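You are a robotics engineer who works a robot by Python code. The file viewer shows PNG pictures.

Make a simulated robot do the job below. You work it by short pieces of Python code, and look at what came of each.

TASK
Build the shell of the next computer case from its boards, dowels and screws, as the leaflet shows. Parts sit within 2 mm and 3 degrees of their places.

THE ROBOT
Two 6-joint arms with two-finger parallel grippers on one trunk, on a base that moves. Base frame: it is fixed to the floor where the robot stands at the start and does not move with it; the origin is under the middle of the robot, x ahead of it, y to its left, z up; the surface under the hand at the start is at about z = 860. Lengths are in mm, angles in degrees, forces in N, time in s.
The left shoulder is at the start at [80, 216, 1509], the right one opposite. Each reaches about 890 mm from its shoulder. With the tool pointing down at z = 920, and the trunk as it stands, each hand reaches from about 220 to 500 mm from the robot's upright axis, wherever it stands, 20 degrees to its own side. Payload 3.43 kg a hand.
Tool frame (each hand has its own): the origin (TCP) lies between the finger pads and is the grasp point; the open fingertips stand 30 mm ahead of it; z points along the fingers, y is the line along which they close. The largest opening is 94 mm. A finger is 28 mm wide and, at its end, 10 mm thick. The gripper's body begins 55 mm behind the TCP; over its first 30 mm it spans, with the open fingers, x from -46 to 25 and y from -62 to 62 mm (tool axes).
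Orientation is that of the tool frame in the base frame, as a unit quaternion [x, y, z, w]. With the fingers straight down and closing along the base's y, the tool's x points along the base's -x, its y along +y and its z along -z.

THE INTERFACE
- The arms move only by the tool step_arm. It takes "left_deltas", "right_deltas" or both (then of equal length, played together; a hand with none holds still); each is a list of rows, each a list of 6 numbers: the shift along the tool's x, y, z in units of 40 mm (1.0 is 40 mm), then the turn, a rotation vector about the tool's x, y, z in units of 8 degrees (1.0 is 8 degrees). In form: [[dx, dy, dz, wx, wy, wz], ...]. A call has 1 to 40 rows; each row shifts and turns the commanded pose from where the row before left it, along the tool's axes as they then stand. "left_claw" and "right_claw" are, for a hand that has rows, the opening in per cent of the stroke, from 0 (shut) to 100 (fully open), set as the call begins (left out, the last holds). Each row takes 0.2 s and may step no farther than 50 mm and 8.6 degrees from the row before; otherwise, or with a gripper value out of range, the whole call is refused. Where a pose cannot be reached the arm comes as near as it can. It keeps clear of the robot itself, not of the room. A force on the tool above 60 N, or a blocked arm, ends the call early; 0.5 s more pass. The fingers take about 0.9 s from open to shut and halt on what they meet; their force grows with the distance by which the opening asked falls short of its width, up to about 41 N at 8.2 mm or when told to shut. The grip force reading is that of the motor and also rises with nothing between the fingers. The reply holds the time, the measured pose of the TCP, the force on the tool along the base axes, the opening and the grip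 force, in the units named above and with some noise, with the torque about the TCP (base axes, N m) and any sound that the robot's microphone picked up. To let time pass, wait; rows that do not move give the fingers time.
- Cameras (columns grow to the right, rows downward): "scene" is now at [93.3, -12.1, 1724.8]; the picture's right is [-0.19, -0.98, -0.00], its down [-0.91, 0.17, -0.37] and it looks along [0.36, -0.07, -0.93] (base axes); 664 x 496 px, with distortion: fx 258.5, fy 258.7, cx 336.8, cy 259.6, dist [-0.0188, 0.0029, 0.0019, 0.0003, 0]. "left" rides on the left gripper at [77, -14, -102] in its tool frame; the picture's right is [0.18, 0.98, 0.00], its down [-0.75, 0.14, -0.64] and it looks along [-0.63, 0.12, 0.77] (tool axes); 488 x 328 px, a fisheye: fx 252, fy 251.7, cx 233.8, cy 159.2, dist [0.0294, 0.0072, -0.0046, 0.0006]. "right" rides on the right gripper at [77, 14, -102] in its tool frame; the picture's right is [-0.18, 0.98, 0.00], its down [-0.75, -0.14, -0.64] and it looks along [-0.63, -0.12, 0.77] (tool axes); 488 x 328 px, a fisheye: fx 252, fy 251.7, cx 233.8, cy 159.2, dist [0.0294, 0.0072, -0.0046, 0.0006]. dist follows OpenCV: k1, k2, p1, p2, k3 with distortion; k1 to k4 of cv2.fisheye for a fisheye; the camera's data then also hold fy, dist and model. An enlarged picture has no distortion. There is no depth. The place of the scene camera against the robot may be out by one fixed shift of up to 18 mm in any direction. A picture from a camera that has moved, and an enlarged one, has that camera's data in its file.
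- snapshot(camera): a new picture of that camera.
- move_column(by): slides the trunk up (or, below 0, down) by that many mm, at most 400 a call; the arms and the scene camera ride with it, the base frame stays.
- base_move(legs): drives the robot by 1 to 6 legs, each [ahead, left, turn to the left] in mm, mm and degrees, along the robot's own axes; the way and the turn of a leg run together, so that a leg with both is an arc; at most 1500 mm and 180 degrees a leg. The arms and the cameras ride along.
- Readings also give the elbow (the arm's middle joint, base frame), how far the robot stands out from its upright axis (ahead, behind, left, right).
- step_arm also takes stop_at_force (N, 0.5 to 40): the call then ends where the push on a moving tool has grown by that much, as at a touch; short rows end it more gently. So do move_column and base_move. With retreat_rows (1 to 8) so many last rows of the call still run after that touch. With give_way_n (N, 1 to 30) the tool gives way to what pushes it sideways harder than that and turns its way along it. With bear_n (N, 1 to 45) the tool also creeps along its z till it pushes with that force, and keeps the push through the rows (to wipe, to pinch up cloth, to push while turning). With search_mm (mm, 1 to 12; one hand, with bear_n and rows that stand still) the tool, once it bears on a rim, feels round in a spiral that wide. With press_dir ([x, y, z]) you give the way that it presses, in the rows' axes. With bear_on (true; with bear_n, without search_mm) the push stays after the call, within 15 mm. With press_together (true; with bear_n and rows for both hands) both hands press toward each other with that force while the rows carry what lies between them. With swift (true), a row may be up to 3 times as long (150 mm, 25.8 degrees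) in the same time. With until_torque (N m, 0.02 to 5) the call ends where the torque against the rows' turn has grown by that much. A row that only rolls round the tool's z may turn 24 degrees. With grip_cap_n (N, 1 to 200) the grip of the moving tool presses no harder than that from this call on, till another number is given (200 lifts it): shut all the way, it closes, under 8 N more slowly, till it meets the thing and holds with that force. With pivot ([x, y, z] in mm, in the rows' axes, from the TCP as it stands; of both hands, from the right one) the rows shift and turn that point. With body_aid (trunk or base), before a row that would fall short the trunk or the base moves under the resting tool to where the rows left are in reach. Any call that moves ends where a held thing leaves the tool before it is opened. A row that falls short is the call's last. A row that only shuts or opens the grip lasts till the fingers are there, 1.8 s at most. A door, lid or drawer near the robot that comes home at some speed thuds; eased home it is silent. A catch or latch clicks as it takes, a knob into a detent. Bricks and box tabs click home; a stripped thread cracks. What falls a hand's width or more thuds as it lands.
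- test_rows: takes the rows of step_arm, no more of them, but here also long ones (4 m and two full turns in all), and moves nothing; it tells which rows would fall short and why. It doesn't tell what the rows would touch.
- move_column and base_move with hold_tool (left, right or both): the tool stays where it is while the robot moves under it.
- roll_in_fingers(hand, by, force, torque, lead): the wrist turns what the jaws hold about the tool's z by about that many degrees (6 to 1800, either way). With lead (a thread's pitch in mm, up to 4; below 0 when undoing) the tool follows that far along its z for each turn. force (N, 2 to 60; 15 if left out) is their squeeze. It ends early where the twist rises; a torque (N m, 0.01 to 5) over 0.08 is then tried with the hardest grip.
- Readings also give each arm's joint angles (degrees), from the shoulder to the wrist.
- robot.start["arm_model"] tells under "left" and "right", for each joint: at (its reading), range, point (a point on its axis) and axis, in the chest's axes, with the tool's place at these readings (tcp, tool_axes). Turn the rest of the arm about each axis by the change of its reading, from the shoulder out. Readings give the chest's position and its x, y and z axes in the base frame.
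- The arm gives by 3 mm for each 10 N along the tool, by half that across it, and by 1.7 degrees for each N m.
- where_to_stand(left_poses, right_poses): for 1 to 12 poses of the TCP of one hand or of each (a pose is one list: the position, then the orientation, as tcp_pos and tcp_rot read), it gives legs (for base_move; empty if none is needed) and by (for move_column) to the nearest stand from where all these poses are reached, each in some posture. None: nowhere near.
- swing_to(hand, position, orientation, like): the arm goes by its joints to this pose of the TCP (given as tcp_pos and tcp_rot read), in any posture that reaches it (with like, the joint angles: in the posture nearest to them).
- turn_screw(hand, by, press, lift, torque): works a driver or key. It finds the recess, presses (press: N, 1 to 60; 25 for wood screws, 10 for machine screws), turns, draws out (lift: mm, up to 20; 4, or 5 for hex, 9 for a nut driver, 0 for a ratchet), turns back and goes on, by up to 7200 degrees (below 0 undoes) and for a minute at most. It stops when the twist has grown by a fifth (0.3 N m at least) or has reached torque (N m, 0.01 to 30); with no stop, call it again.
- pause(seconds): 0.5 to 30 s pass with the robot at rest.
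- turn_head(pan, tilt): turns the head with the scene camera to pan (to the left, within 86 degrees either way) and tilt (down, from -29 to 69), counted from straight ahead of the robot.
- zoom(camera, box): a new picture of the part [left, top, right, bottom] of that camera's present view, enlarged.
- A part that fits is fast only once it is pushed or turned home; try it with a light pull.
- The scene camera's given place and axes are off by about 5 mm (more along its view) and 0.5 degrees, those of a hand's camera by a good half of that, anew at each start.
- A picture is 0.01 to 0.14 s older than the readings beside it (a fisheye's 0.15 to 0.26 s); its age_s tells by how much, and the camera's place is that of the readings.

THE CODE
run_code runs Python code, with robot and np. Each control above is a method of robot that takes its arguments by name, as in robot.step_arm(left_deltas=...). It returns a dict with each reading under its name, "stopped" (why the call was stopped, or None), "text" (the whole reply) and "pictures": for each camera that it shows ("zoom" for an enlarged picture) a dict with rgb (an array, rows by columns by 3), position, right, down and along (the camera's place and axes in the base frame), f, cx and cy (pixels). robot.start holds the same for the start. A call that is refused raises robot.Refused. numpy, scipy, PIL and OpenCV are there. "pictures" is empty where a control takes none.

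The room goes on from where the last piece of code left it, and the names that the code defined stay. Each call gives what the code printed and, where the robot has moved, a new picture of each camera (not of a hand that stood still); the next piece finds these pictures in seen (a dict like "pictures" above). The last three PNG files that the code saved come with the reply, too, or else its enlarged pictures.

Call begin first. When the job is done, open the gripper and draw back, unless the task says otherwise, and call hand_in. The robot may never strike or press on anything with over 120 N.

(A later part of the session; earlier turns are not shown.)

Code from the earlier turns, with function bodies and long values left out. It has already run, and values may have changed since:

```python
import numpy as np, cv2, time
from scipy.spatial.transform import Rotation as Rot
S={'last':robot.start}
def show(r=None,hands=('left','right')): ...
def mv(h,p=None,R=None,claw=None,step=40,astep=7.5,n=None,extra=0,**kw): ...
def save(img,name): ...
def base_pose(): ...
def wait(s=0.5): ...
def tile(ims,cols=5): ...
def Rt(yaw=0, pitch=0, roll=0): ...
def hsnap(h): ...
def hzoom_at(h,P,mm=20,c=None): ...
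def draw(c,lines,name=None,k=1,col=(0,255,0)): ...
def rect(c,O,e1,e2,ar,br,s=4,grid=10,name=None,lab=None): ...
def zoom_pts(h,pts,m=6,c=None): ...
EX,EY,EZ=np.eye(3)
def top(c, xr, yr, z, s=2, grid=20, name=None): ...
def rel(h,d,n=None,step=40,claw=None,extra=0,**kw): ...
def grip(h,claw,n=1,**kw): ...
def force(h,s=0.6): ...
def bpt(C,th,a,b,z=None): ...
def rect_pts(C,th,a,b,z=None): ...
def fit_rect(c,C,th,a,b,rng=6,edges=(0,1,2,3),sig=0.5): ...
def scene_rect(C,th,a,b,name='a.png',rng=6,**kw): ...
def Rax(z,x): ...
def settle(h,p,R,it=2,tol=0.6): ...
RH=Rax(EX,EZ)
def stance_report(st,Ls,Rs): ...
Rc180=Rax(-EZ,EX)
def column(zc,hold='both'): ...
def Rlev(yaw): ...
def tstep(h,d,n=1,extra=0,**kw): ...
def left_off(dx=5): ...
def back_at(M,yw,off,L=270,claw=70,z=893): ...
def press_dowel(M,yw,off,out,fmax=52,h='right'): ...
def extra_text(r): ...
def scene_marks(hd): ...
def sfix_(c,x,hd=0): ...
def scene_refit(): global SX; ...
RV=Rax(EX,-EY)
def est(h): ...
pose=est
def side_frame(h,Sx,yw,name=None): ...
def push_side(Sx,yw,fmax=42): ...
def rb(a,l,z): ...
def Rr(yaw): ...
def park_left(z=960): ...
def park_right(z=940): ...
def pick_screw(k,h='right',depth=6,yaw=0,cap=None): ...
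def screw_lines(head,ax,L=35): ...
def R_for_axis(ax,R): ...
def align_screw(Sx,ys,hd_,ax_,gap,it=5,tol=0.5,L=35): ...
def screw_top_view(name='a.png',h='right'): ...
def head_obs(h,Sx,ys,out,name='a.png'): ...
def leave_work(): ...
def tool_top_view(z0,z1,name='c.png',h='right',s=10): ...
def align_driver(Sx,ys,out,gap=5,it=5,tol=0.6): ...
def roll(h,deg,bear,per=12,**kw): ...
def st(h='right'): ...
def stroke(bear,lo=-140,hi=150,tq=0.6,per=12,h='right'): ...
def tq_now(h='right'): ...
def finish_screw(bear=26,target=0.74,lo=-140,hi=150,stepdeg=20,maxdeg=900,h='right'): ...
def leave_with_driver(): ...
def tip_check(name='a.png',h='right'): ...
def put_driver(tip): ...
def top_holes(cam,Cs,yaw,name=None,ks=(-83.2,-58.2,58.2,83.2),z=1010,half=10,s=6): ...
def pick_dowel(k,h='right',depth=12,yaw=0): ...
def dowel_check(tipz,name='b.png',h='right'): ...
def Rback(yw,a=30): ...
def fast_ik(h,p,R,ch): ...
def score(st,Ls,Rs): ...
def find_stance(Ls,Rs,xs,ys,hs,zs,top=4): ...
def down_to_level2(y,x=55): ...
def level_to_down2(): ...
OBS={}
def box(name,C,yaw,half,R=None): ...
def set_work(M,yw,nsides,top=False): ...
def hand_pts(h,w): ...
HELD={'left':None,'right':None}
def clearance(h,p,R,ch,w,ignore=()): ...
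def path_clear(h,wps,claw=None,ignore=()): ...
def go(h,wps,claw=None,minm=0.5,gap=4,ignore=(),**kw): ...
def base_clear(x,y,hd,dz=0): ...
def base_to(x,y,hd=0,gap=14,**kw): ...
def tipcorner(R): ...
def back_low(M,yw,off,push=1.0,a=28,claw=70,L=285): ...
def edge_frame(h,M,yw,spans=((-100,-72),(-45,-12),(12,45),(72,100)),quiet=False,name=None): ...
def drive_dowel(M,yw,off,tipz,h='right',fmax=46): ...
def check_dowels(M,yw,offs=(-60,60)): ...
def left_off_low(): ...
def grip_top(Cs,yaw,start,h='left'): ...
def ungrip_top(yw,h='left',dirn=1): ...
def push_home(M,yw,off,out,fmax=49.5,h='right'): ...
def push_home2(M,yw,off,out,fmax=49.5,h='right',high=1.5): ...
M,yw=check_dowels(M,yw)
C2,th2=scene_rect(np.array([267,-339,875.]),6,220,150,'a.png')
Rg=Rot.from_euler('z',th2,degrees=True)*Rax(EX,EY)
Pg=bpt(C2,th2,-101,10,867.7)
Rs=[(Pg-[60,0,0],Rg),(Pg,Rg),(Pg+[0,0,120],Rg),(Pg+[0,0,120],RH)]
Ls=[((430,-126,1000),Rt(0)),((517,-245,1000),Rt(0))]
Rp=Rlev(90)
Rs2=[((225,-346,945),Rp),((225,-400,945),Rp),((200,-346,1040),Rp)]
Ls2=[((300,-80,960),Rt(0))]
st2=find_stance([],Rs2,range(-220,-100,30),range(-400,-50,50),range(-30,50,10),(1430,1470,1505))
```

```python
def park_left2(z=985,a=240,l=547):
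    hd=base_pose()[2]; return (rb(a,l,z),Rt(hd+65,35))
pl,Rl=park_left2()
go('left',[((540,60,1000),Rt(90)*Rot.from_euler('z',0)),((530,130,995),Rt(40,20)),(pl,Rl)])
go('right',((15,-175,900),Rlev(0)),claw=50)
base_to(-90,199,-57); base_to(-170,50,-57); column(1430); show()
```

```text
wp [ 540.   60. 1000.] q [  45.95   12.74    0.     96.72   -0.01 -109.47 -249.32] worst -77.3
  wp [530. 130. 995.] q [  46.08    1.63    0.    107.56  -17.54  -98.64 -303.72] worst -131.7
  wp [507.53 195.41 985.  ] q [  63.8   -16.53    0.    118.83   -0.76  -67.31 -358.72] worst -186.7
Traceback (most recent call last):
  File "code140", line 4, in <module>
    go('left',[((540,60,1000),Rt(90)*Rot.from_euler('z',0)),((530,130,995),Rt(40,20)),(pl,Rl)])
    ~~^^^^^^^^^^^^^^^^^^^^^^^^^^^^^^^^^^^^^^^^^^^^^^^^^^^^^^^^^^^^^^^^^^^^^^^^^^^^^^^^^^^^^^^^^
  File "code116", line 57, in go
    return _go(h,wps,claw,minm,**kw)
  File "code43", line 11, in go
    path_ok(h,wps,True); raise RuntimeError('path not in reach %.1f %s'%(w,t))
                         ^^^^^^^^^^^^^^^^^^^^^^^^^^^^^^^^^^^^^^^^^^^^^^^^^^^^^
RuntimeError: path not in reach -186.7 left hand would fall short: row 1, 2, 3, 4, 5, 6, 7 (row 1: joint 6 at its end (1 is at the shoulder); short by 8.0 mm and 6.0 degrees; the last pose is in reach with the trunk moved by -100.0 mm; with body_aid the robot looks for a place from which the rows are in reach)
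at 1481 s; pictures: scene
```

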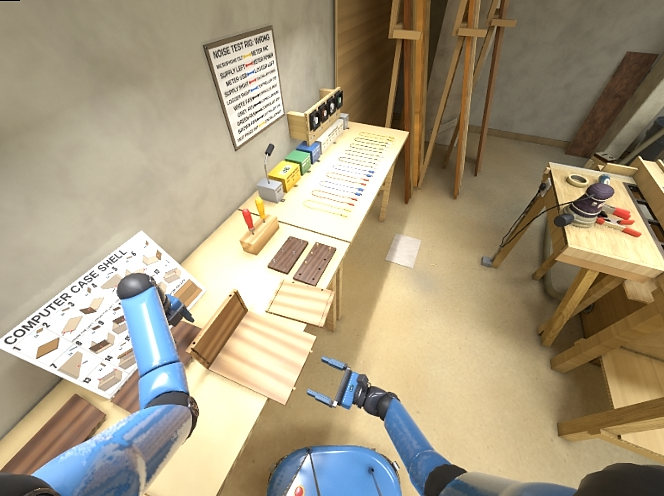

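```python
pl,Rl=park_left2()
go('left',[((540,50,1000),Rt(-90)),((540,130,995),Rt(-20,15)),(pl,Rl)])
go('right',((15,-175,900),Rlev(0)),claw=50)
base_to(-90,199,-57); base_to(-170,50,-57); column(1430); show()
```

```text
wp [ 540.   50. 1000.] q [  44.7    13.3     0.     95.95   -0.01 -109.26  -68.07] worst 5.7
  wp [540. 130. 995.] q [ 56.44   1.3    0.   108.93   2.53 -95.44  -9.25] worst 5.7
  wp [507.53 195.41 985.  ] q [ 63.8  -16.53   0.   118.83  -0.76 -67.31   1.28] worst 5.7
Traceback (most recent call last):
  File "code141", line 2, in <module>
    go('left',[((540,50,1000),Rt(-90)),((540,130,995),Rt(-20,15)),(pl,Rl)])
    ~~^^^^^^^^^^^^^^^^^^^^^^^^^^^^^^^^^^^^^^^^^^^^^^^^^^^^^^^^^^^^^^^^^^^^^
  File "code116", line 57, in go
    return _go(h,wps,claw,minm,**kw)
  File "code43", line 11, in go
    path_ok(h,wps,True); raise RuntimeError('path not in reach %.1f %s'%(w,t))
                         ^^^^^^^^^^^^^^^^^^^^^^^^^^^^^^^^^^^^^^^^^^^^^^^^^^^^^
RuntimeError: path not in reach 5.7 left hand would fall short: row 8 (row 8: the arm would meet the robot's body; short by 19.0 mm and 7.0 degrees; the last pose is in reach with the trunk moved by -100.0 mm; with body_aid the robot looks for a place from which the rows are in reach)
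at 1481 s; pictures: scene
```

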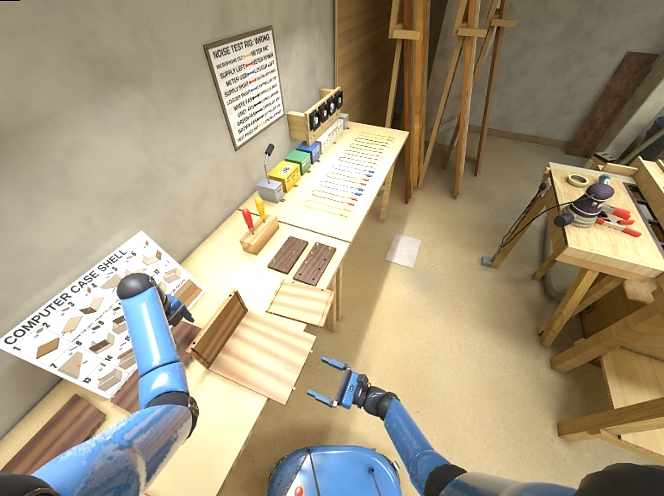

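```python
def park_left2(z=985,a=290,l=575):
    hd=base_pose()[2]; return (rb(a,l,z),Rt(hd+60,22))
pl,Rl=park_left2()
go('left',[((540,50,1000),Rt(-90)),((548,120,995),Rt(-30,12)),(pl,Rl)])
go('right',((15,-175,900),Rlev(0)),claw=50)
base_to(-90,199,-57); base_to(-170,50,-57); column(1430); show()
```

```text
base [-89.8 199.1 -57.1] [-92.3, 198.0, -57.3]
base [-170.2   53.4  -57.2] [-173.2, 51.3, -57.5]
column [-171.6, 53.2, 1431.7] None 
t 1494.8 stopped: None
  left [469.9, 119.7, 985.2] x [-0.927, -0.045, -0.371] z [0.371, 0.019, -0.929] F [-0.3, 0.4, -0.1] T [0.03, -0.02, 0.01] w 66.2 g 0.1
  right [-5.6, -300.5, 899.4] x [0.004, 0.0, 1.0] z [0.986, 0.166, -0.004] F [-0.2, -0.3, -0.1] T [-0.01, 0.02, -0.01] w 46.5 g 0.0
at 1495 s; pictures: scene, right, left
```

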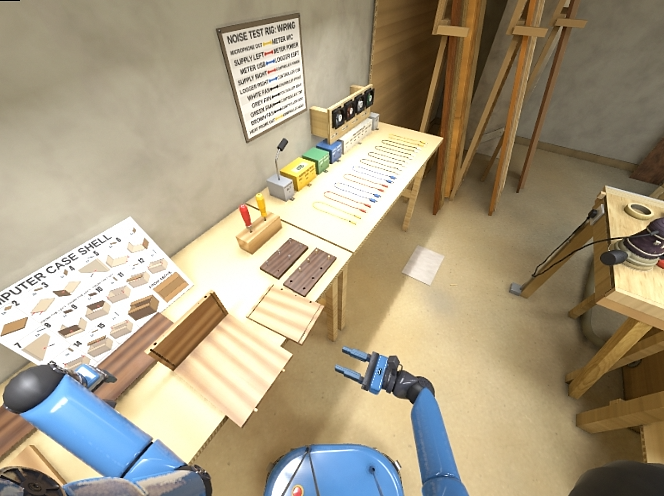

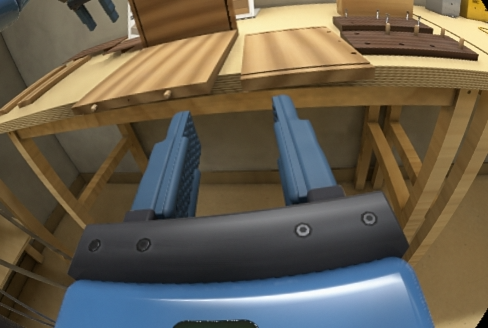

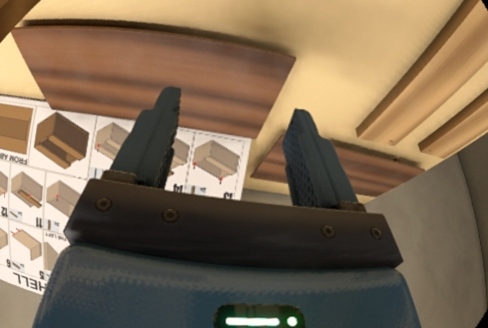

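```python
go('right',((75,-352,915),Rlev(th2))); wait()
c=hsnap('right')
top(c,(140,260),(-440,-260),875,4,10,'a.png')
z=zoom_pts('right',rect_pts(C2,th2,220,150),8); C2b,th2b=fit_rect(z,C2,th2,220,150,4); draw(z,[rect_pts(C2b,th2b,220,150),[[205,-470,860],[205,-240,860]]],'b.png',1.5)
```

```text
rect [ 268.14 -340.4   875.  ] 6.08 n 94 med 0.39
at 1496 s; pictures: scene, right, a.png, b.png
```

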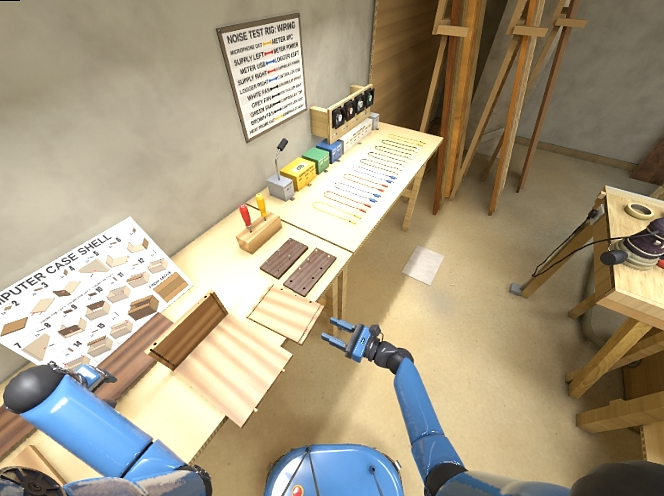

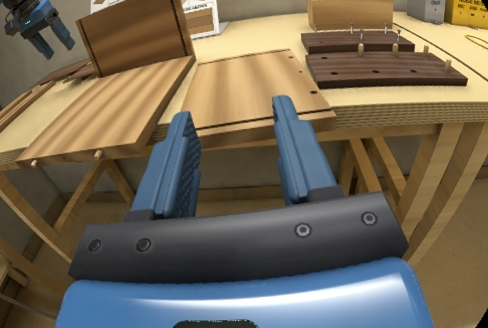

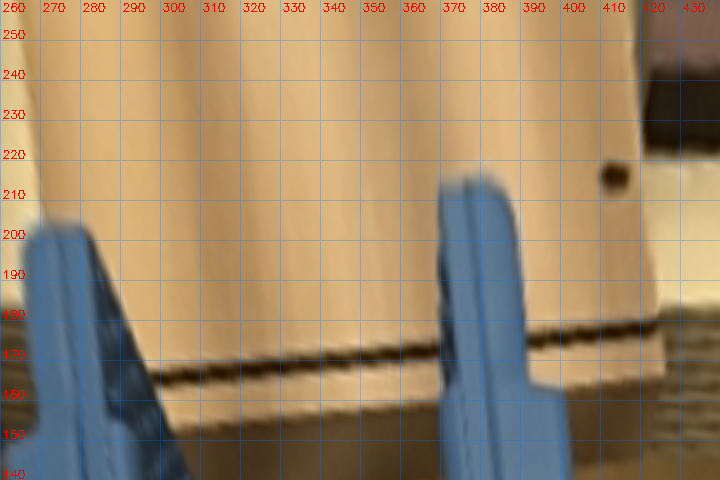

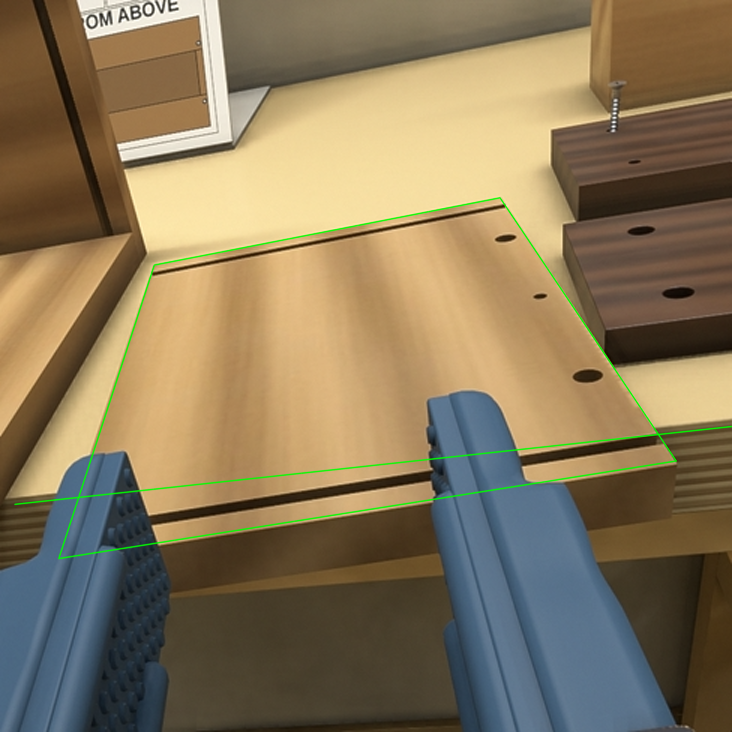

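```python
C2=np.array([267.8,-340.0,875]); th2=6.0
Rg=Rot.from_euler('z',th2,degrees=True)*Rax(EX,EY); Pg=bpt(C2,th2,-100,10,867.7); n2=bpt([0,0,0],th2,1,0)
go('right',[(Pg-n2*85+[0,0,20],Rg),(Pg-n2*55,Rg)],claw=45); settle('right',Pg-n2*55,Rg,2)
r=mv('right',Pg,Rg,n=14,stop_at_force=3); assert not r['stopped']
settle('right',Pg,Rg,2); show(hands=['right'])
grip('right',0); print(force('right')); show(hands=['right'])
```

```text
t 1509.2 stopped: None
  right [168.3, -340.4, 868.5] x [-0.105, 0.994, -0.005] z [0.994, 0.105, -0.005] F [-0.4, 0.0, -0.2] T [-0.02, -0.01, 0.01] w 42.9 g 0.0
  grip right 19.3 41.1  
[-0.1   0.04  0.47]
t 1510.7 stopped: None
  right [166.5, -340.2, 868.4] x [-0.106, 0.994, -0.004] z [0.994, 0.106, -0.004] F [-0.1, -0.7, -0.9] T [0.06, -0.02, 0.0] w 19.3 g 40.9
at 1511 s; pictures: scene, right
```

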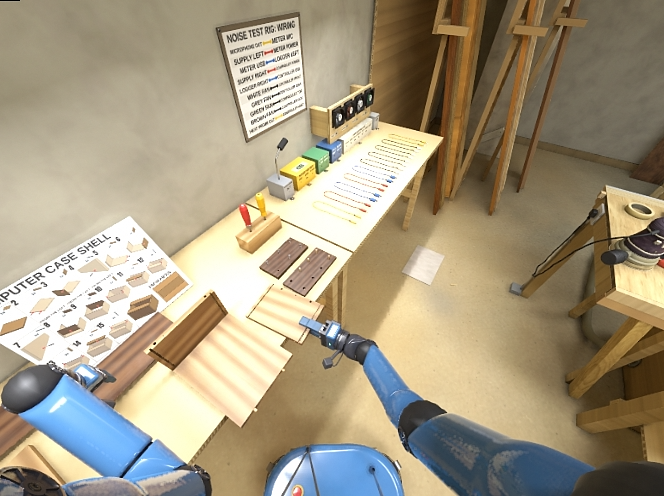

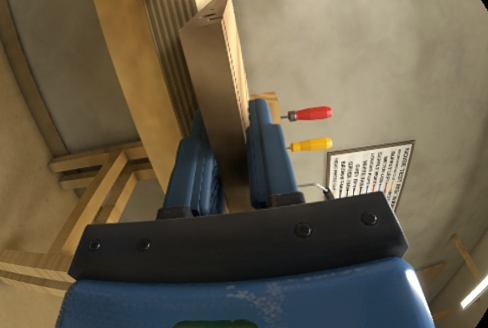

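```python
r=rel('right',[0,1.5,6],n=3,stop_at_force=8); r=rel('right',[0,0,30],n=4); print(force('right'),S['last']['right_wrist_torque'])
OBS.pop('S2',None)
HELD['right']=np.array([[x,y,z] for x in np.linspace(-85,65,7) for y in(-7.5,7.5) for z in np.linspace(-10,210,9)])
go('right',[((150,-341,985),Rg)],step=25)
go('right',[((120,-345,990),Rlev(th2))],step=25,astep=5); wait(); show(hands=['right'])
```

```text
[ 0.09  0.03 -3.75] [-0.01, 0.36, 0.0]
t 1519.3 stopped: None
  right [120.9, -344.5, 989.6] x [-0.004, -0.0, 1.0] z [0.994, 0.107, 0.004] F [0.3, 0.0, -3.6] T [-0.02, 0.31, -0.03] w 19.3 g 41.1
at 1519 s; pictures: scene, right
```

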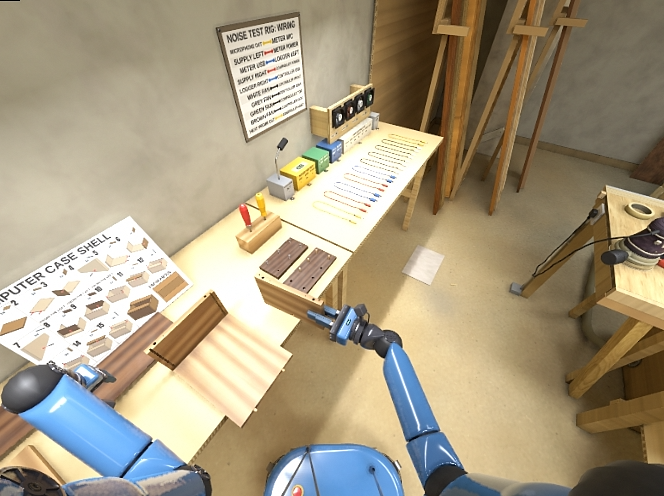

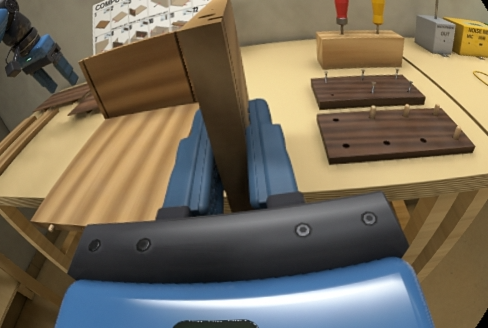

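```python
def held_outline(h,x0=-85,x1=65,z0=-10,z1=210,y=-7.5):
    p,R=pose(h); return p+R.apply([[x0,y,z0],[x1,y,z0],[x1,y,z1],[x0,y,z1],[x0,y,z0]])
L=held_outline('right'); z=zoom_pts('scene',L,14); draw(z,[L,held_outline('right',y=7.5)[1:3]],'a.png',1.3)
```

```text
at 1519 s; pictures: a.png
```

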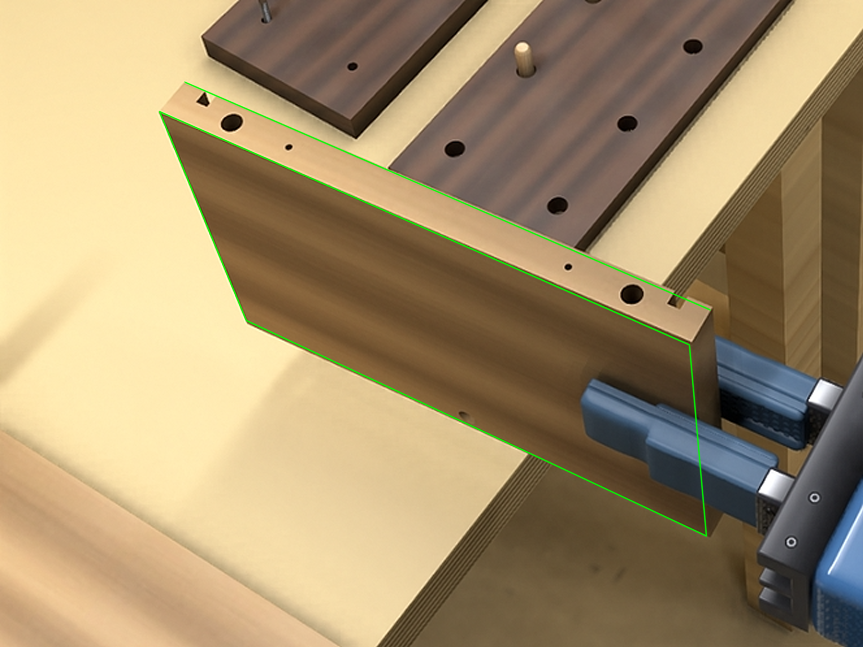

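```python
Rs2=[((222,-346,945),Rlev(90)),((222,-400,945),Rlev(90)),((190,-346,1000),Rlev(90))]
Ls2=[((430,-126,1000),Rt(-90)),((430,-126,1045),Rt(-90)),((517,-245,1000),Rt(-90)),((517,-245,1045),Rt(-90))]
st2=find_stance(Ls2,Rs2,range(-180,-70,20),range(-420,-200,30),range(-30,20,10),(1450,1470,1490,1505))
stance_report(st2,Ls2,Rs2)
print(S['last']['text'][-900:])
```

```text
[7.5, -140.0, -420.0, 0.0, 1505.0]
   [7.3, -100.0, -420.0, 10.0, 1505.0]
   [7.2, -140.0, -390.0, 0.0, 1505.0]
   [7.1, -160.0, -420.0, 0.0, 1490.0]
(-140, -420, 0, 1505)
   l [430, -126, 1000] [([9, 23, 77, 0, -100, -99], 15)] wrist(robot) [570.0, 294.0]
   l [430, -126, 1045] [([9, 24, 83, 0, -107, -99], 8)] wrist(robot) [570.0, 294.0]
   l [517, -245, 1000] [([-4, 40, 48, 0, -88, -86], 27)] wrist(robot) [657.0, 175.0]
   l [517, -245, 1045] [([-4, 39, 57, 0, -97, -86], 18)] wrist(robot) [657.0, 175.0]
   r [222, -346, 945] [([-17, 1, 57, 99, -76, 57], 39), ([-17, 1, 57, -81, 76, -123], 39)] wrist(robot) [362.0, -131.0]
   r [222, -400, 945] [([-6, -1, 59, 93, -85, 58], 30), ([-6, -1, 59, -87, 85, -122], 30)] wrist(robot) [362.0, -185.0]
   r [190, -346, 1000] [([-19, -9, 80, 96, -72, 69], 43), ([-19, -9, 80, -84, 72, -111], 43)] wrist(robot) [330.0, -131.0]
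ce: [0.0, 0.5, 0.1]
left_mean force: [0.33, -0.11, -0.03]
left_wrist_torque: [-0.04, -0.01, -0.02]
left_width: 66.2
left_grasp_force: 0.1
left_joint angles: [59.4, 0.4, 0.0, 116.0, -0.3, -94.6, 0.6]
left_elbow: [93.2, 104.1, 1065.6]
right_tcp_pos: [120.9, -344.5, 989.6]
right_tcp_rot: [0.705, 0.038, 0.708, -0.038]
right_wrist_force: [0.3, 0.0, -3.6]
right_mean force: [-0.22, 0.07, -3.19]
right_wrist_torque: [-0.02, 0.31, -0.03]
right_width: 19.3
right_grasp_force: 41.1
right_joint angles: [-11.2, -3.3, 0.0, 86.1, 96.0, -52.5, 80.5]
right_elbow: [-300.0, -144.8, 1064.8]
trunk travel left (down, up): [-761.0, 79.0]
robot x, y, heading: [-173.2, 51.3, -57.5]
stands out: [524.0, 393.0, 617.0, 381.0]
chest position: [-170.8, 51.2, 1429.7]
chest axes: [[0.5423, -0.8402, -0.0005], [0.8402, 0.5423, -0.0001], [0.0004, -0.0003, 1.0]]
head pan, tilt: [0.0, 50.0]
stops so far: 1, the hardest at 94 N
at 1519 s; pictures: none, as the robot has not moved
```

```python
go('right',[(rb(390,-30,1000),Rlev(base_pose()[2]+90))],step=25,astep=5)
column(1503)
base_to(-170,53,-32); base_to(-170,-150,-32); base_to(-170,-150,0); base_to(-140,-410,0); show()
L=held_outline('right'); z=zoom_pts('scene',L,14); draw(z,[L,held_outline('right',y=7.5)[1:3]],'a.png',1.3)
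```

```text
column [-172.7, 52.5, 1503.9] None 
base [-167.7   53.5  -31.8] [-171.4, 53.6, -31.8]
base [-167.1 -148.4  -31.4] [-172.2, -147.5, -31.2]
base [-170.7 -149.4    0.4] [-170.6, -151.3, 0.5]
base [-138.4 -409.7    0.6] [-137.1, -413.7, 0.7]
t 1533.8 stopped: None
  left [146.8, 167.0, 984.8] x [-0.455, -0.809, -0.373] z [0.18, 0.326, -0.928] F [0.1, 0.1, -0.7] T [-0.02, -0.01, 0.0] w 66.2 g 0.1
  right [249.8, -435.6, 1000.6] x [0.001, 0.003, 1.0] z [-0.011, 1.0, -0.003] F [-0.4, 0.0, -3.1] T [-0.36, -0.01, -0.01] w 19.3 g 41.1
at 1534 s; pictures: scene, right, left, a.png
```

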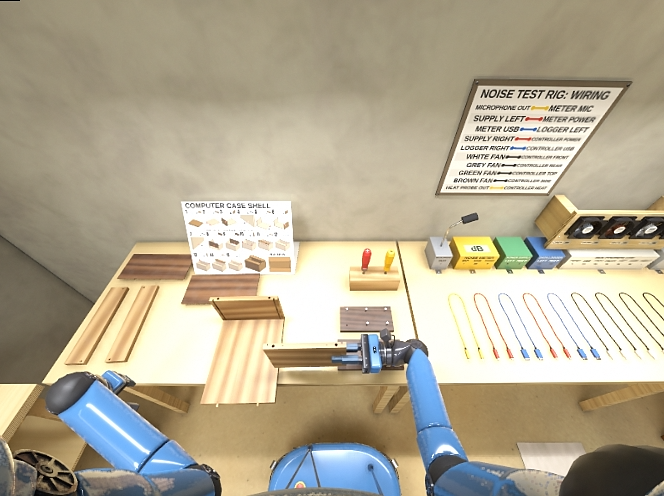

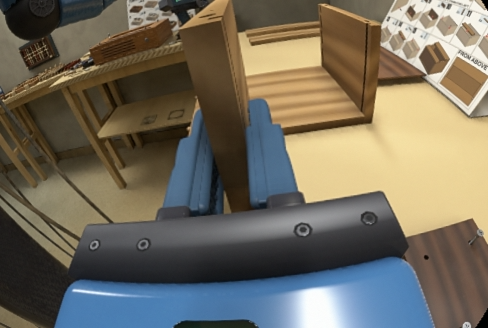

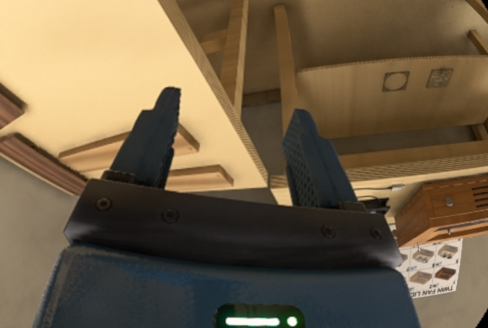

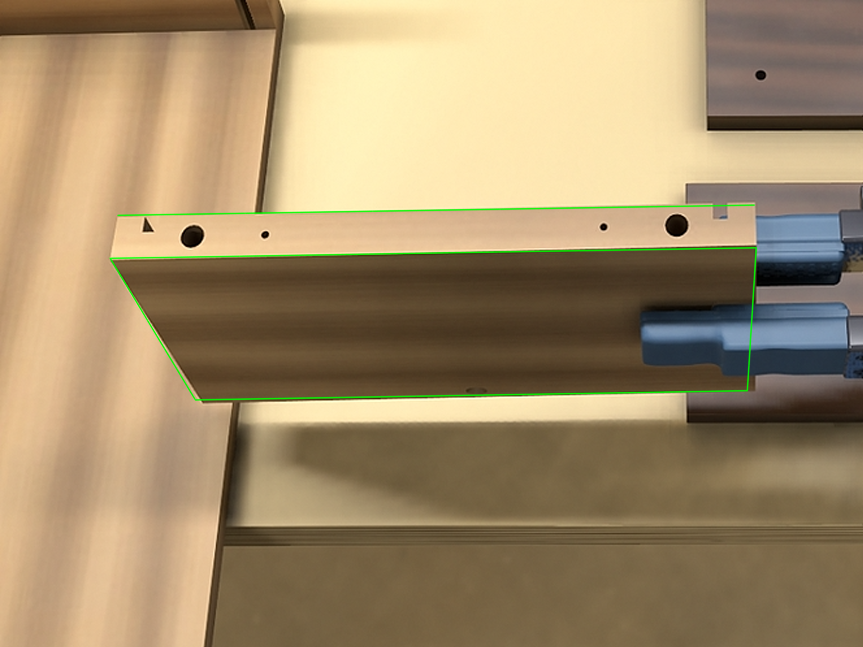

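```python
Cs,ys_=top_holes('scene',M+bpt([0,0,0],yw,277.5,0),yw+90,'a.png')
yg=ys_-180; Rq=Rt(yg); P0=np.array([Cs[0],Cs[1],1052])
go('left',[((300,120,1030),Rt(10,14)),((420,40,1052),Rt(-50,3)),(P0,Rq)],claw=52); wait(); show(hands=['left'])
Cl,yl=top_holes('left',Cs,ys_,'b.png')
```

```text
top [ 428.6  -118.08 1010.  ] 91.29 scale 1.0020 4
t 1539.9 stopped: None
  left [428.5, -115.4, 1052.8] x [-0.028, 1.0, 0.0] z [0.0, 0.0, -1.0] F [0.6, -0.5, 0.2] T [0.02, 0.0, -0.01] w 49.2 g 0.0
Traceback (most recent call last):
  File "code149", line 4, in <module>
    Cl,yl=top_holes('left',Cs,ys_,'b.png')
          ~~~~~~~~~^^^^^^^^^^^^^^^^^^^^^^^
  File "code105", line 11, in top_holes
    im=patch(q,P,E1,E2,half,s); o,rr,sc,res=find_circle(im,s,r_,0.1); ims.append(mark(im,s,o,rr))
  File "code15", line 19, in patch
    uv=proj(c,X).astype(np.float32)
       ~~~~^^^^^
  File "code7", line 4, in proj
    P=np.atleast_2d(np.array(P,float)); X=(P-np.array(c['position']))@cam_ax(c).T
                                                      ~^^^^^^^^^^^^
TypeError: 'NoneType' object is not subscriptable
at 1540 s; pictures: scene, left, a.png
```

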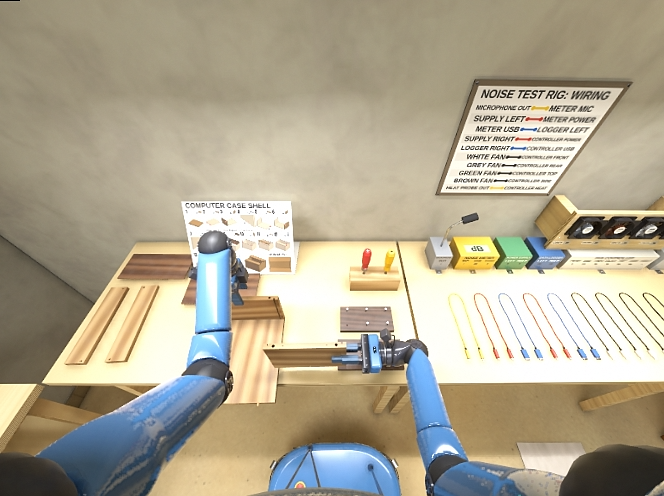

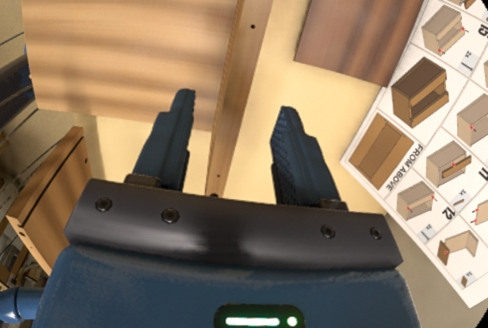

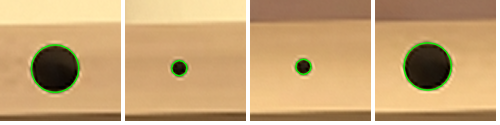

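```python
grip_top(Cs,yg,P0); show(hands=['left'])
p,R=pose('left')
r=mv('left',[Cs[0]+20,-245,p[2]+0.5],Rt(-90),n=14,stop_at_force=10); assert not r['stopped']; print(r['left_wrist_force'])
r=mv('left',[515.5,-245,p[2]+0.5],Rt(-90),n=8,stop_at_force=10); assert not r['stopped']; wait(); show()
```

```text
grip left 19.3 41.2  
[-0.9  -0.2  -0.11] [-0.01, 0.08, 0.0]
t 1549.5 stopped: None
  left [428.3, -118.0, 997.9] x [-0.02, 1.0, -0.0] z [0.006, 0.0, -1.0] F [-1.5, -0.6, 0.6] T [-0.01, 0.08, 0.0] w 19.3 g 40.8
[-2.1, 1.4, -0.2]
t 1558.5 stopped: None
  left [514.1, -245.8, 998.6] x [-0.003, 1.0, -0.001] z [0.001, -0.001, -1.0] F [-1.8, 0.2, 0.1] T [0.15, -0.01, 0.03] w 19.3 g 40.9
  right [250.3, -435.5, 1000.9] x [-0.0, 0.004, 1.0] z [-0.008, 1.0, -0.004] F [0.4, 0.1, -3.6] T [-0.35, 0.01, 0.01] w 19.3 g 41.2
at 1559 s; pictures: scene, left
```

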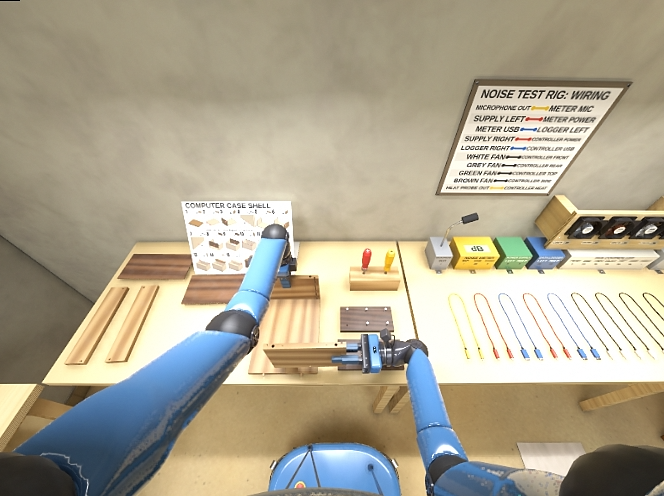

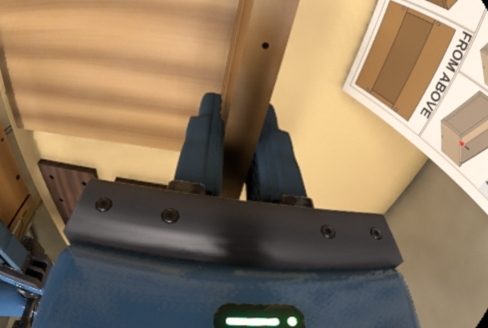

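```python
grip('left',52,2); r=rel('left',[0,0,54],n=6,stop_at_force=4); assert not r['stopped']
M=np.array([237,-245.5,867.9]); yw=0; set_work(M,yw,['far'])
go('right',((185,-400,1000),Rlev(90)),step=20)
go('left',[((440,-225,1052),Rt(-95)),((390,-205,1030),Rt(-100)),((330,-190,985),Rt(-150)),((300,-185,945),Rt(-160))],claw=100); wait(); show()
Cs,ys_=top_holes('scene',(515,-245),90,'a.png')
c=hsnap('left'); top(c,(210,300),(-260,-110),875,5,10,'b.png');
```

```text
grip left 49.3 0.0  
t 1569.4 stopped: None
  left [298.4, -184.2, 946.0] x [0.939, 0.344, -0.002] z [-0.002, 0.002, -1.0] F [0.1, 0.2, 0.3] T [-0.01, 0.01, -0.01] w 93.9 g 0.0
  right [185.1, -400.5, 998.8] x [0.001, 0.001, 1.0] z [-0.003, 1.0, -0.001] F [0.8, -0.4, -3.3] T [-0.32, 0.01, 0.0] w 19.3 g 41.6
top [ 514.48 -245.63 1010.  ] 90.1 scale 0.9995 4
at 1569 s; pictures: scene, right, left, a.png, b.png
```

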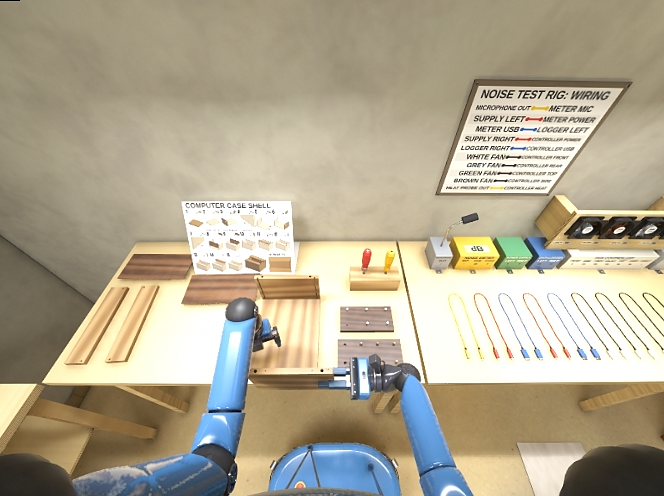

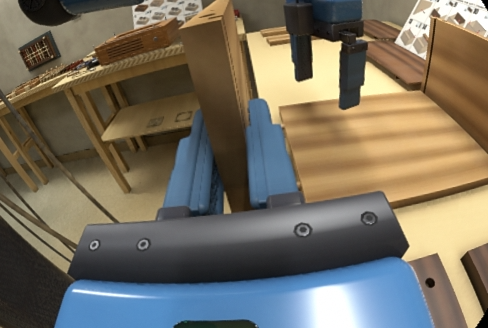

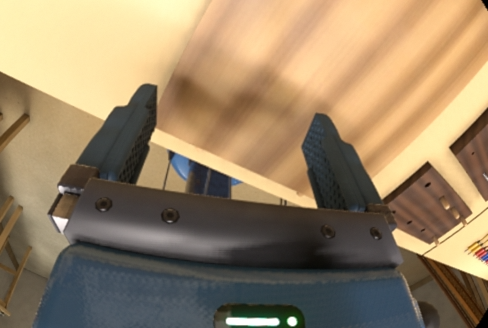

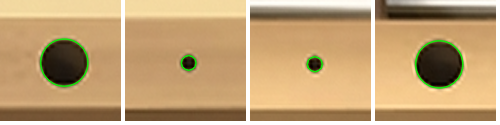

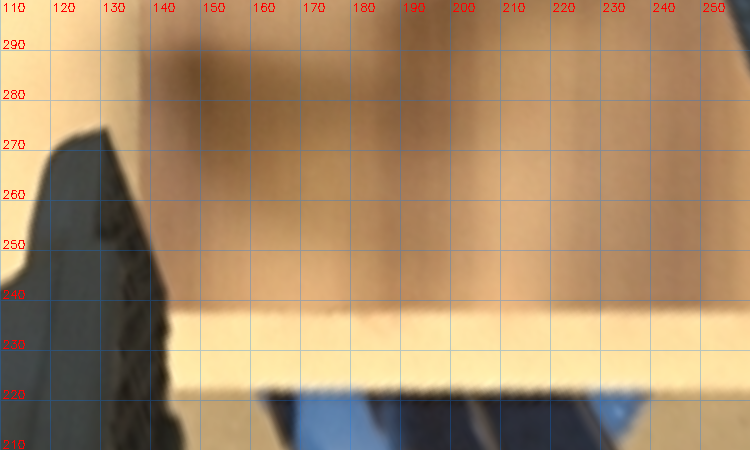

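```python
Rp=Rlev(90.1); PT=np.array([217.5,-345.6,945.])
go('right',[((200,-346,985),Rp),(PT+[0,0,14],Rp)],step=15,gap=3); settle('right',PT+[0,0,14],Rp,2)
for i in range(9):
    r=rel('right',[0,0,-2],n=1,extra=3); F=r['right_mean force']; print(pose('right')[0],F,r['right_wrist_torque'])
    if F[2]>4: break
c=hsnap('left'); z=hzoom_at('left',[230,-186,868],25,c); save(z['rgb'],'a.png')
```

```text
[ 218.59 -344.86  958.21] [-0.04, 0.08, -3.23] [-0.32, 0.03, 0.02]
[ 217.46 -346.05  955.55] [-0.14, 0.06, -3.37] [-0.31, 0.02, 0.02]
[ 218.36 -346.17  953.43] [-0.3, -0.13, -3.25] [-0.36, 0.03, -0.01]
[ 217.65 -344.6   951.83] [0.11, -0.02, -3.55] [-0.34, -0.01, 0.02]
[ 218.6  -345.5   950.44] [-0.16, -0.07, -3.48] [-0.32, 0.02, -0.02]
[ 218.64 -345.29  948.6 ] [-0.29, -0.12, -2.97] [-0.2, 0.0, 0.01]
[ 218.56 -345.59  946.92] [-0.35, -0.35, -1.0] [0.18, 0.0, 0.0]
[ 218.15 -346.35  945.09] [-0.4, -1.16, 0.81] [0.38, 0.04, 0.01]
[ 218.52 -346.3   943.86] [-0.2, -1.61, 2.12] [0.14, 0.08, -0.03]
at 1582 s; pictures: scene, right, a.png
```

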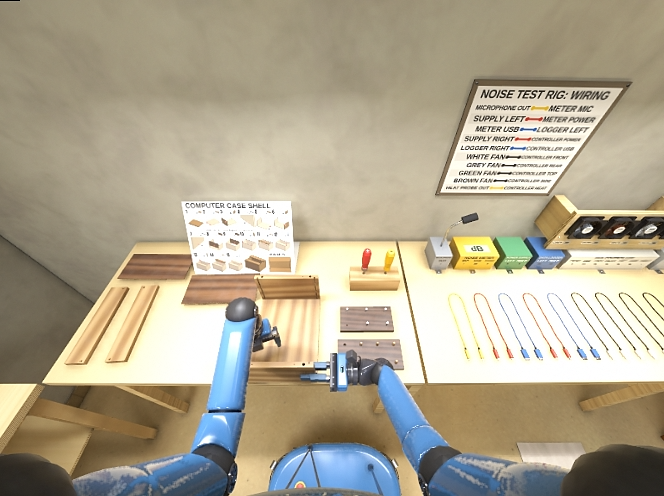

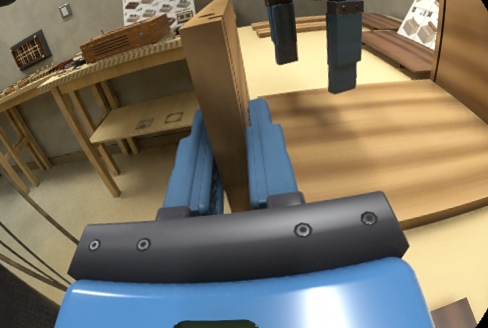

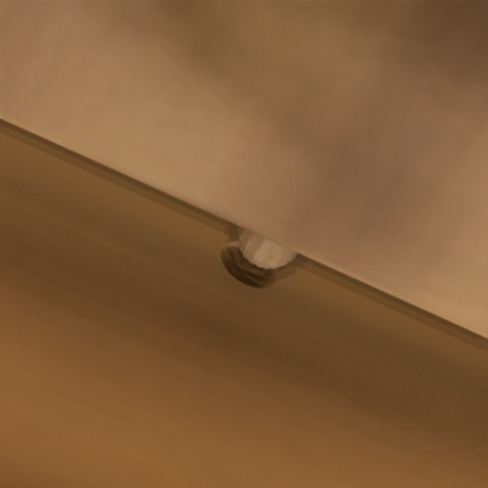

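```python
rel('right',[0,0.8,2.5],n=1,extra=1); grip('right',25,2); wait(); grip('right',0,2); print(force('right'),S['last']['right_wrist_torque'],pose('right')[0])
def gapview(name='a.png',y=-186,xi=226,h='left'):
    c=hsnap(h); z=hzoom_at(h,[230,y,868],14,c)
    im1=rect(z,[xi,0,0],-EY,EZ,(-y-12,-y+12),(858,880),20,0)
    im2=rect(z,[0,0,867.9],-EY,EX,(-y-12,-y+12),(220,242),20,0)
    out=[]
    for im in(im1,im2):
        a=im.astype(float); lo,hi=np.percentile(a,1),np.percentile(a,99.5); out.append(np.clip((a-lo)/(hi-lo)*255,0,255))
    save(tile(out),name); return c,z
c,z=gapview(); print(c['position'])
Cn,yn=top_holes('scene',(218,-245.6),90,'b.png')
```

```text
grip right 23.6 0.1  
  grip right 19.2 40.7  
[-0.36 -0.08 -0.18] [0.04, 0.04, 0.07] [ 217.31 -344.25  944.79]
[ 366.01 -144.06 1047.54]
top [ 218.17 -243.77 1010.  ] 89.85 scale 1.0034 3
at 1586 s; pictures: scene, right, a.png, b.png
```

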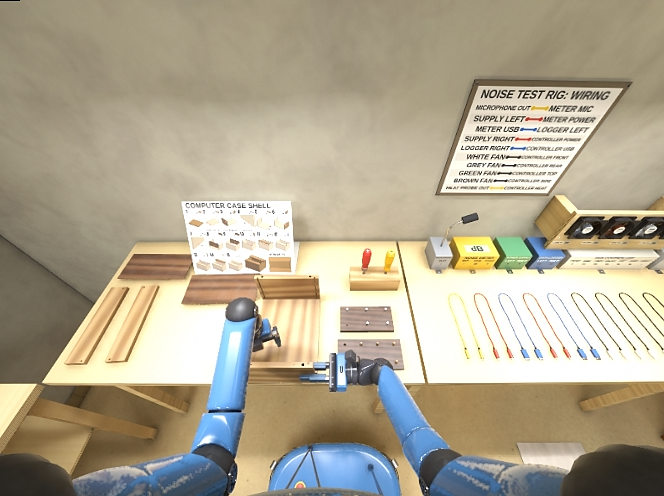

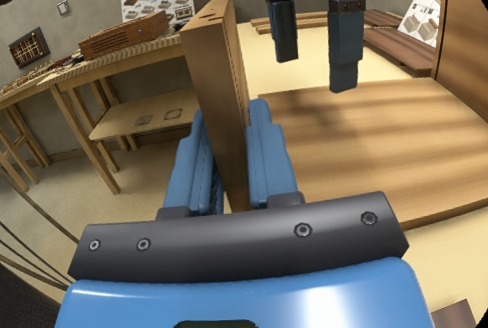

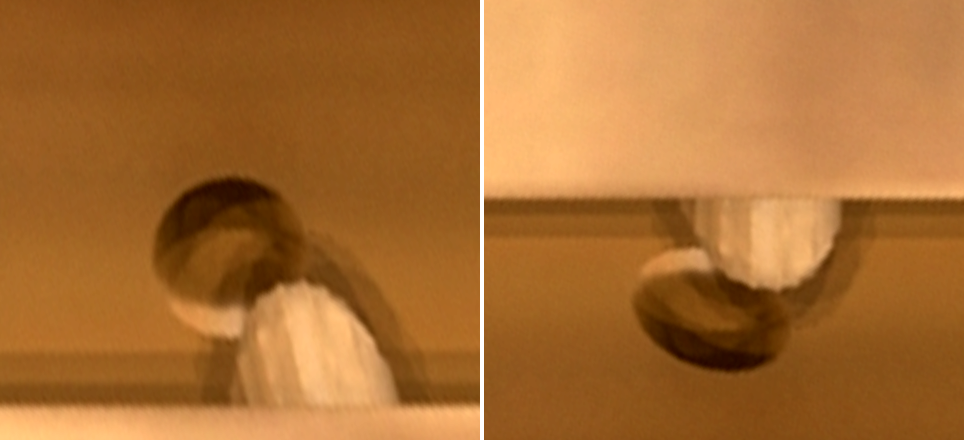

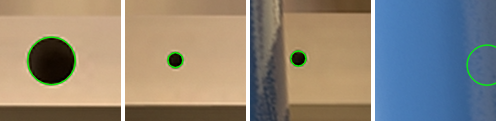

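```python
rel('right',[0.8,-2.7,0],n=2,extra=3); print(force('right'),pose('right')[0])
c,z=gapview(); Cn,yn=top_holes('scene',(218,-245.6),90,None,ks=(-83.2,-58.2,58.2))
```

```text
[-0.36 -0.1  -0.19] [ 219.04 -346.88  945.12]
top [ 219.13 -246.35 1010.  ] 89.97 scale 1.0032 3
at 1588 s; pictures: scene, right, a.png
```

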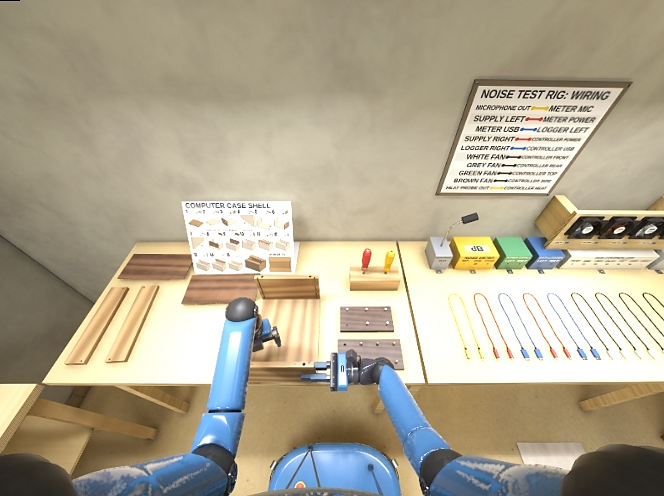

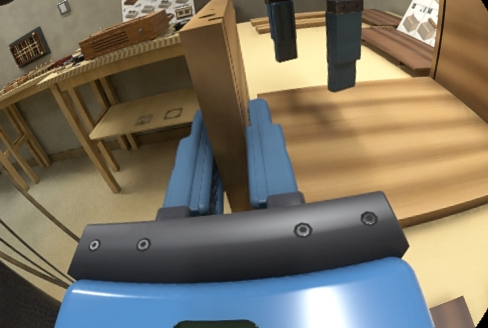

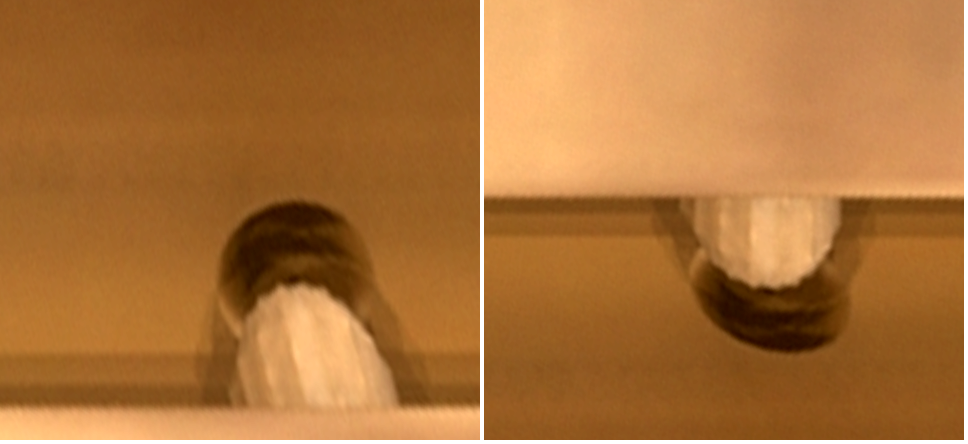

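```python
for i in range(6):
    r=rel('right',[1.2,0,0],n=1,extra=3); F=r['right_mean force']; print(pose('right')[0],F,r['right_wrist_torque'])
    if F[0]<-2.5: break
c,z=gapview(); Cn,yn=top_holes('scene',(222,-245.6),90,None,ks=(-83.2,-58.2,58.2)); Cs,ys_=top_holes('scene',(515,-245),90)
```

```text
[ 219.86 -346.76  945.25] [-0.24, 0.3, 0.11] [-0.08, 0.04, 0.11]
[ 221.06 -347.78  944.39] [-0.6, -0.06, -0.4] [-0.01, 0.03, 0.13]
[ 222.91 -347.89  944.92] [-0.8, -0.1, -0.09] [0.02, 0.06, 0.08]
[ 222.79 -347.92  944.98] [-0.3, -0.2, 0.22] [0.12, 0.02, 0.06]
[ 224.01 -347.03  945.19] [-1.2, 0.24, -0.15] [-0.04, 0.11, 0.12]
[ 225.77 -348.74  943.97] [-1.9, 0.24, 0.04] [-0.09, 0.15, 0.32]
top [ 225.05 -247.7  1010.  ] 90.45 scale 1.0032 3
top [ 514.91 -245.68 1010.  ] 90.4 scale 0.9996 4
at 1593 s; pictures: scene, right, a.png
```

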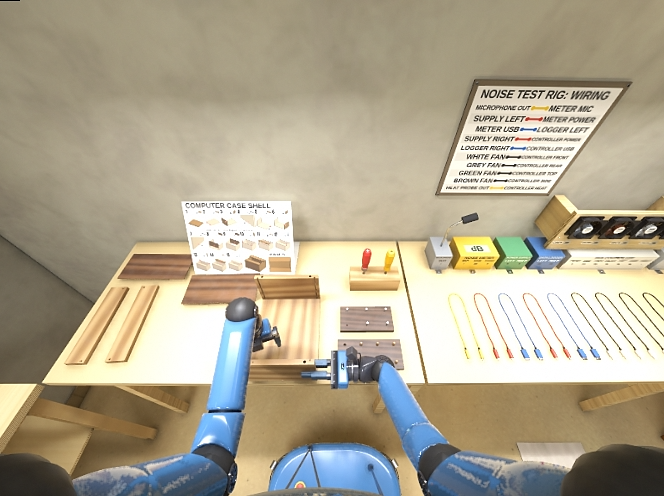

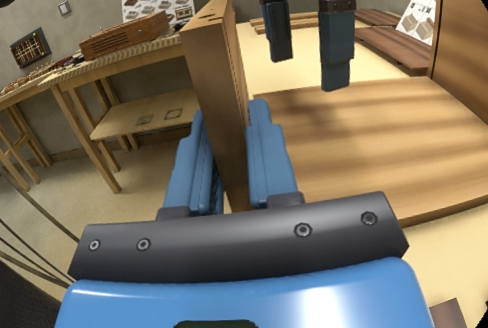

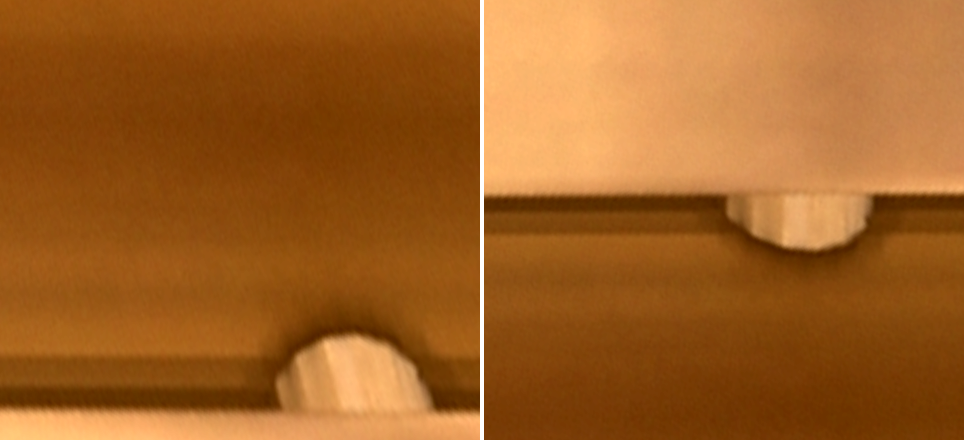

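```python
HELD['right']=None
grip('right',45,2); r=rel('right',[0,-60,0],n=8,stop_at_force=3); assert not r['stopped']
yw=0.4; M=np.array([237.4,-247.6,867.9]); set_work(M,yw,['far']); box('near',[225,-247.7,935],yw,[7.5,110,75])
go('right',(rb(300,0,945),Rlev(90)))
go('left',[((335,-100,955),Rt(-150)),((335,-10,965),Rt(-90)),((280,110,975),Rt(0,10)),park_left2()],claw=70)
Cn,yn=top_holes('scene',(225,-247.6),90,'a.png'); Cs,ys_=top_holes('scene',(515,-245),90)
R5=Rot.from_rotvec(EY*np.radians(-5))*Rlev(0)
Rs=[((170,-247,879.5),R5),((205,-247,879.5),R5),((120,-247,900),RH)]
Ls=[((523,-245,896),Rback(0,28)),((555,-245,936),Rback(0,22)),((583,-245,981),Rc180)]
stance_report((-30,-5,-73,1480),Ls,Rs); find_stance(Ls,Rs,range(-70,-9,20),range(-60,100,20),range(-85,-60,4),(1440,1460,1480,1500))
```

```text
grip right 42.2 0.1  
top [ 224.72 -247.79 1010.  ] 90.54 scale 1.0035 4
top [ 514.92 -245.63 1010.  ] 90.42 scale 0.9995 4
(-30, -5, -73, 1480)
   l [523, -245, 896] [([45, 22, 61, 13, -107, -151], 8)] wrist(robot) [419.0, 551.0]
   l [555, -245, 936] [([45, 22, 69, 11, -110, -150], 5)] wrist(robot) [423.0, 563.0]
   l [583, -245, 981] [([42, 15, 90, 0, -105, -149], 10)] wrist(robot) [409.0, 516.0]
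   r [170.0, -247.0, 880.0] [([-43, -4, 48, 144, -58, 24], 20), ([-43, -4, 48, -36, 58, -156], 16)] wrist(robot) [230.0, -75.0]
   r [205.0, -247.0, 880.0] [([-47, 2, 41, 149, -57, 21], 15), ([-47, 2, 41, -31, 57, -159], 13)] wrist(robot) [240.0, -41.0]
   r [120, -247, 900] [([-34, -16, 69, 127, -52, 39], 37), ([-34, -16, 69, -53, 52, -141], 31)] wrist(robot) [215.0, -123.0]
   [9.9, -10.0, 40.0, -61.0, 1480.0]
   [9.7, -30.0, 80.0, -69.0, 1460.0]
   [9.6, -10.0, 60.0, -65.0, 1480.0]
   [9.5, -10.0, 80.0, -65.0, 1460.0]
at 1607 s; pictures: scene, right, left, a.png
```

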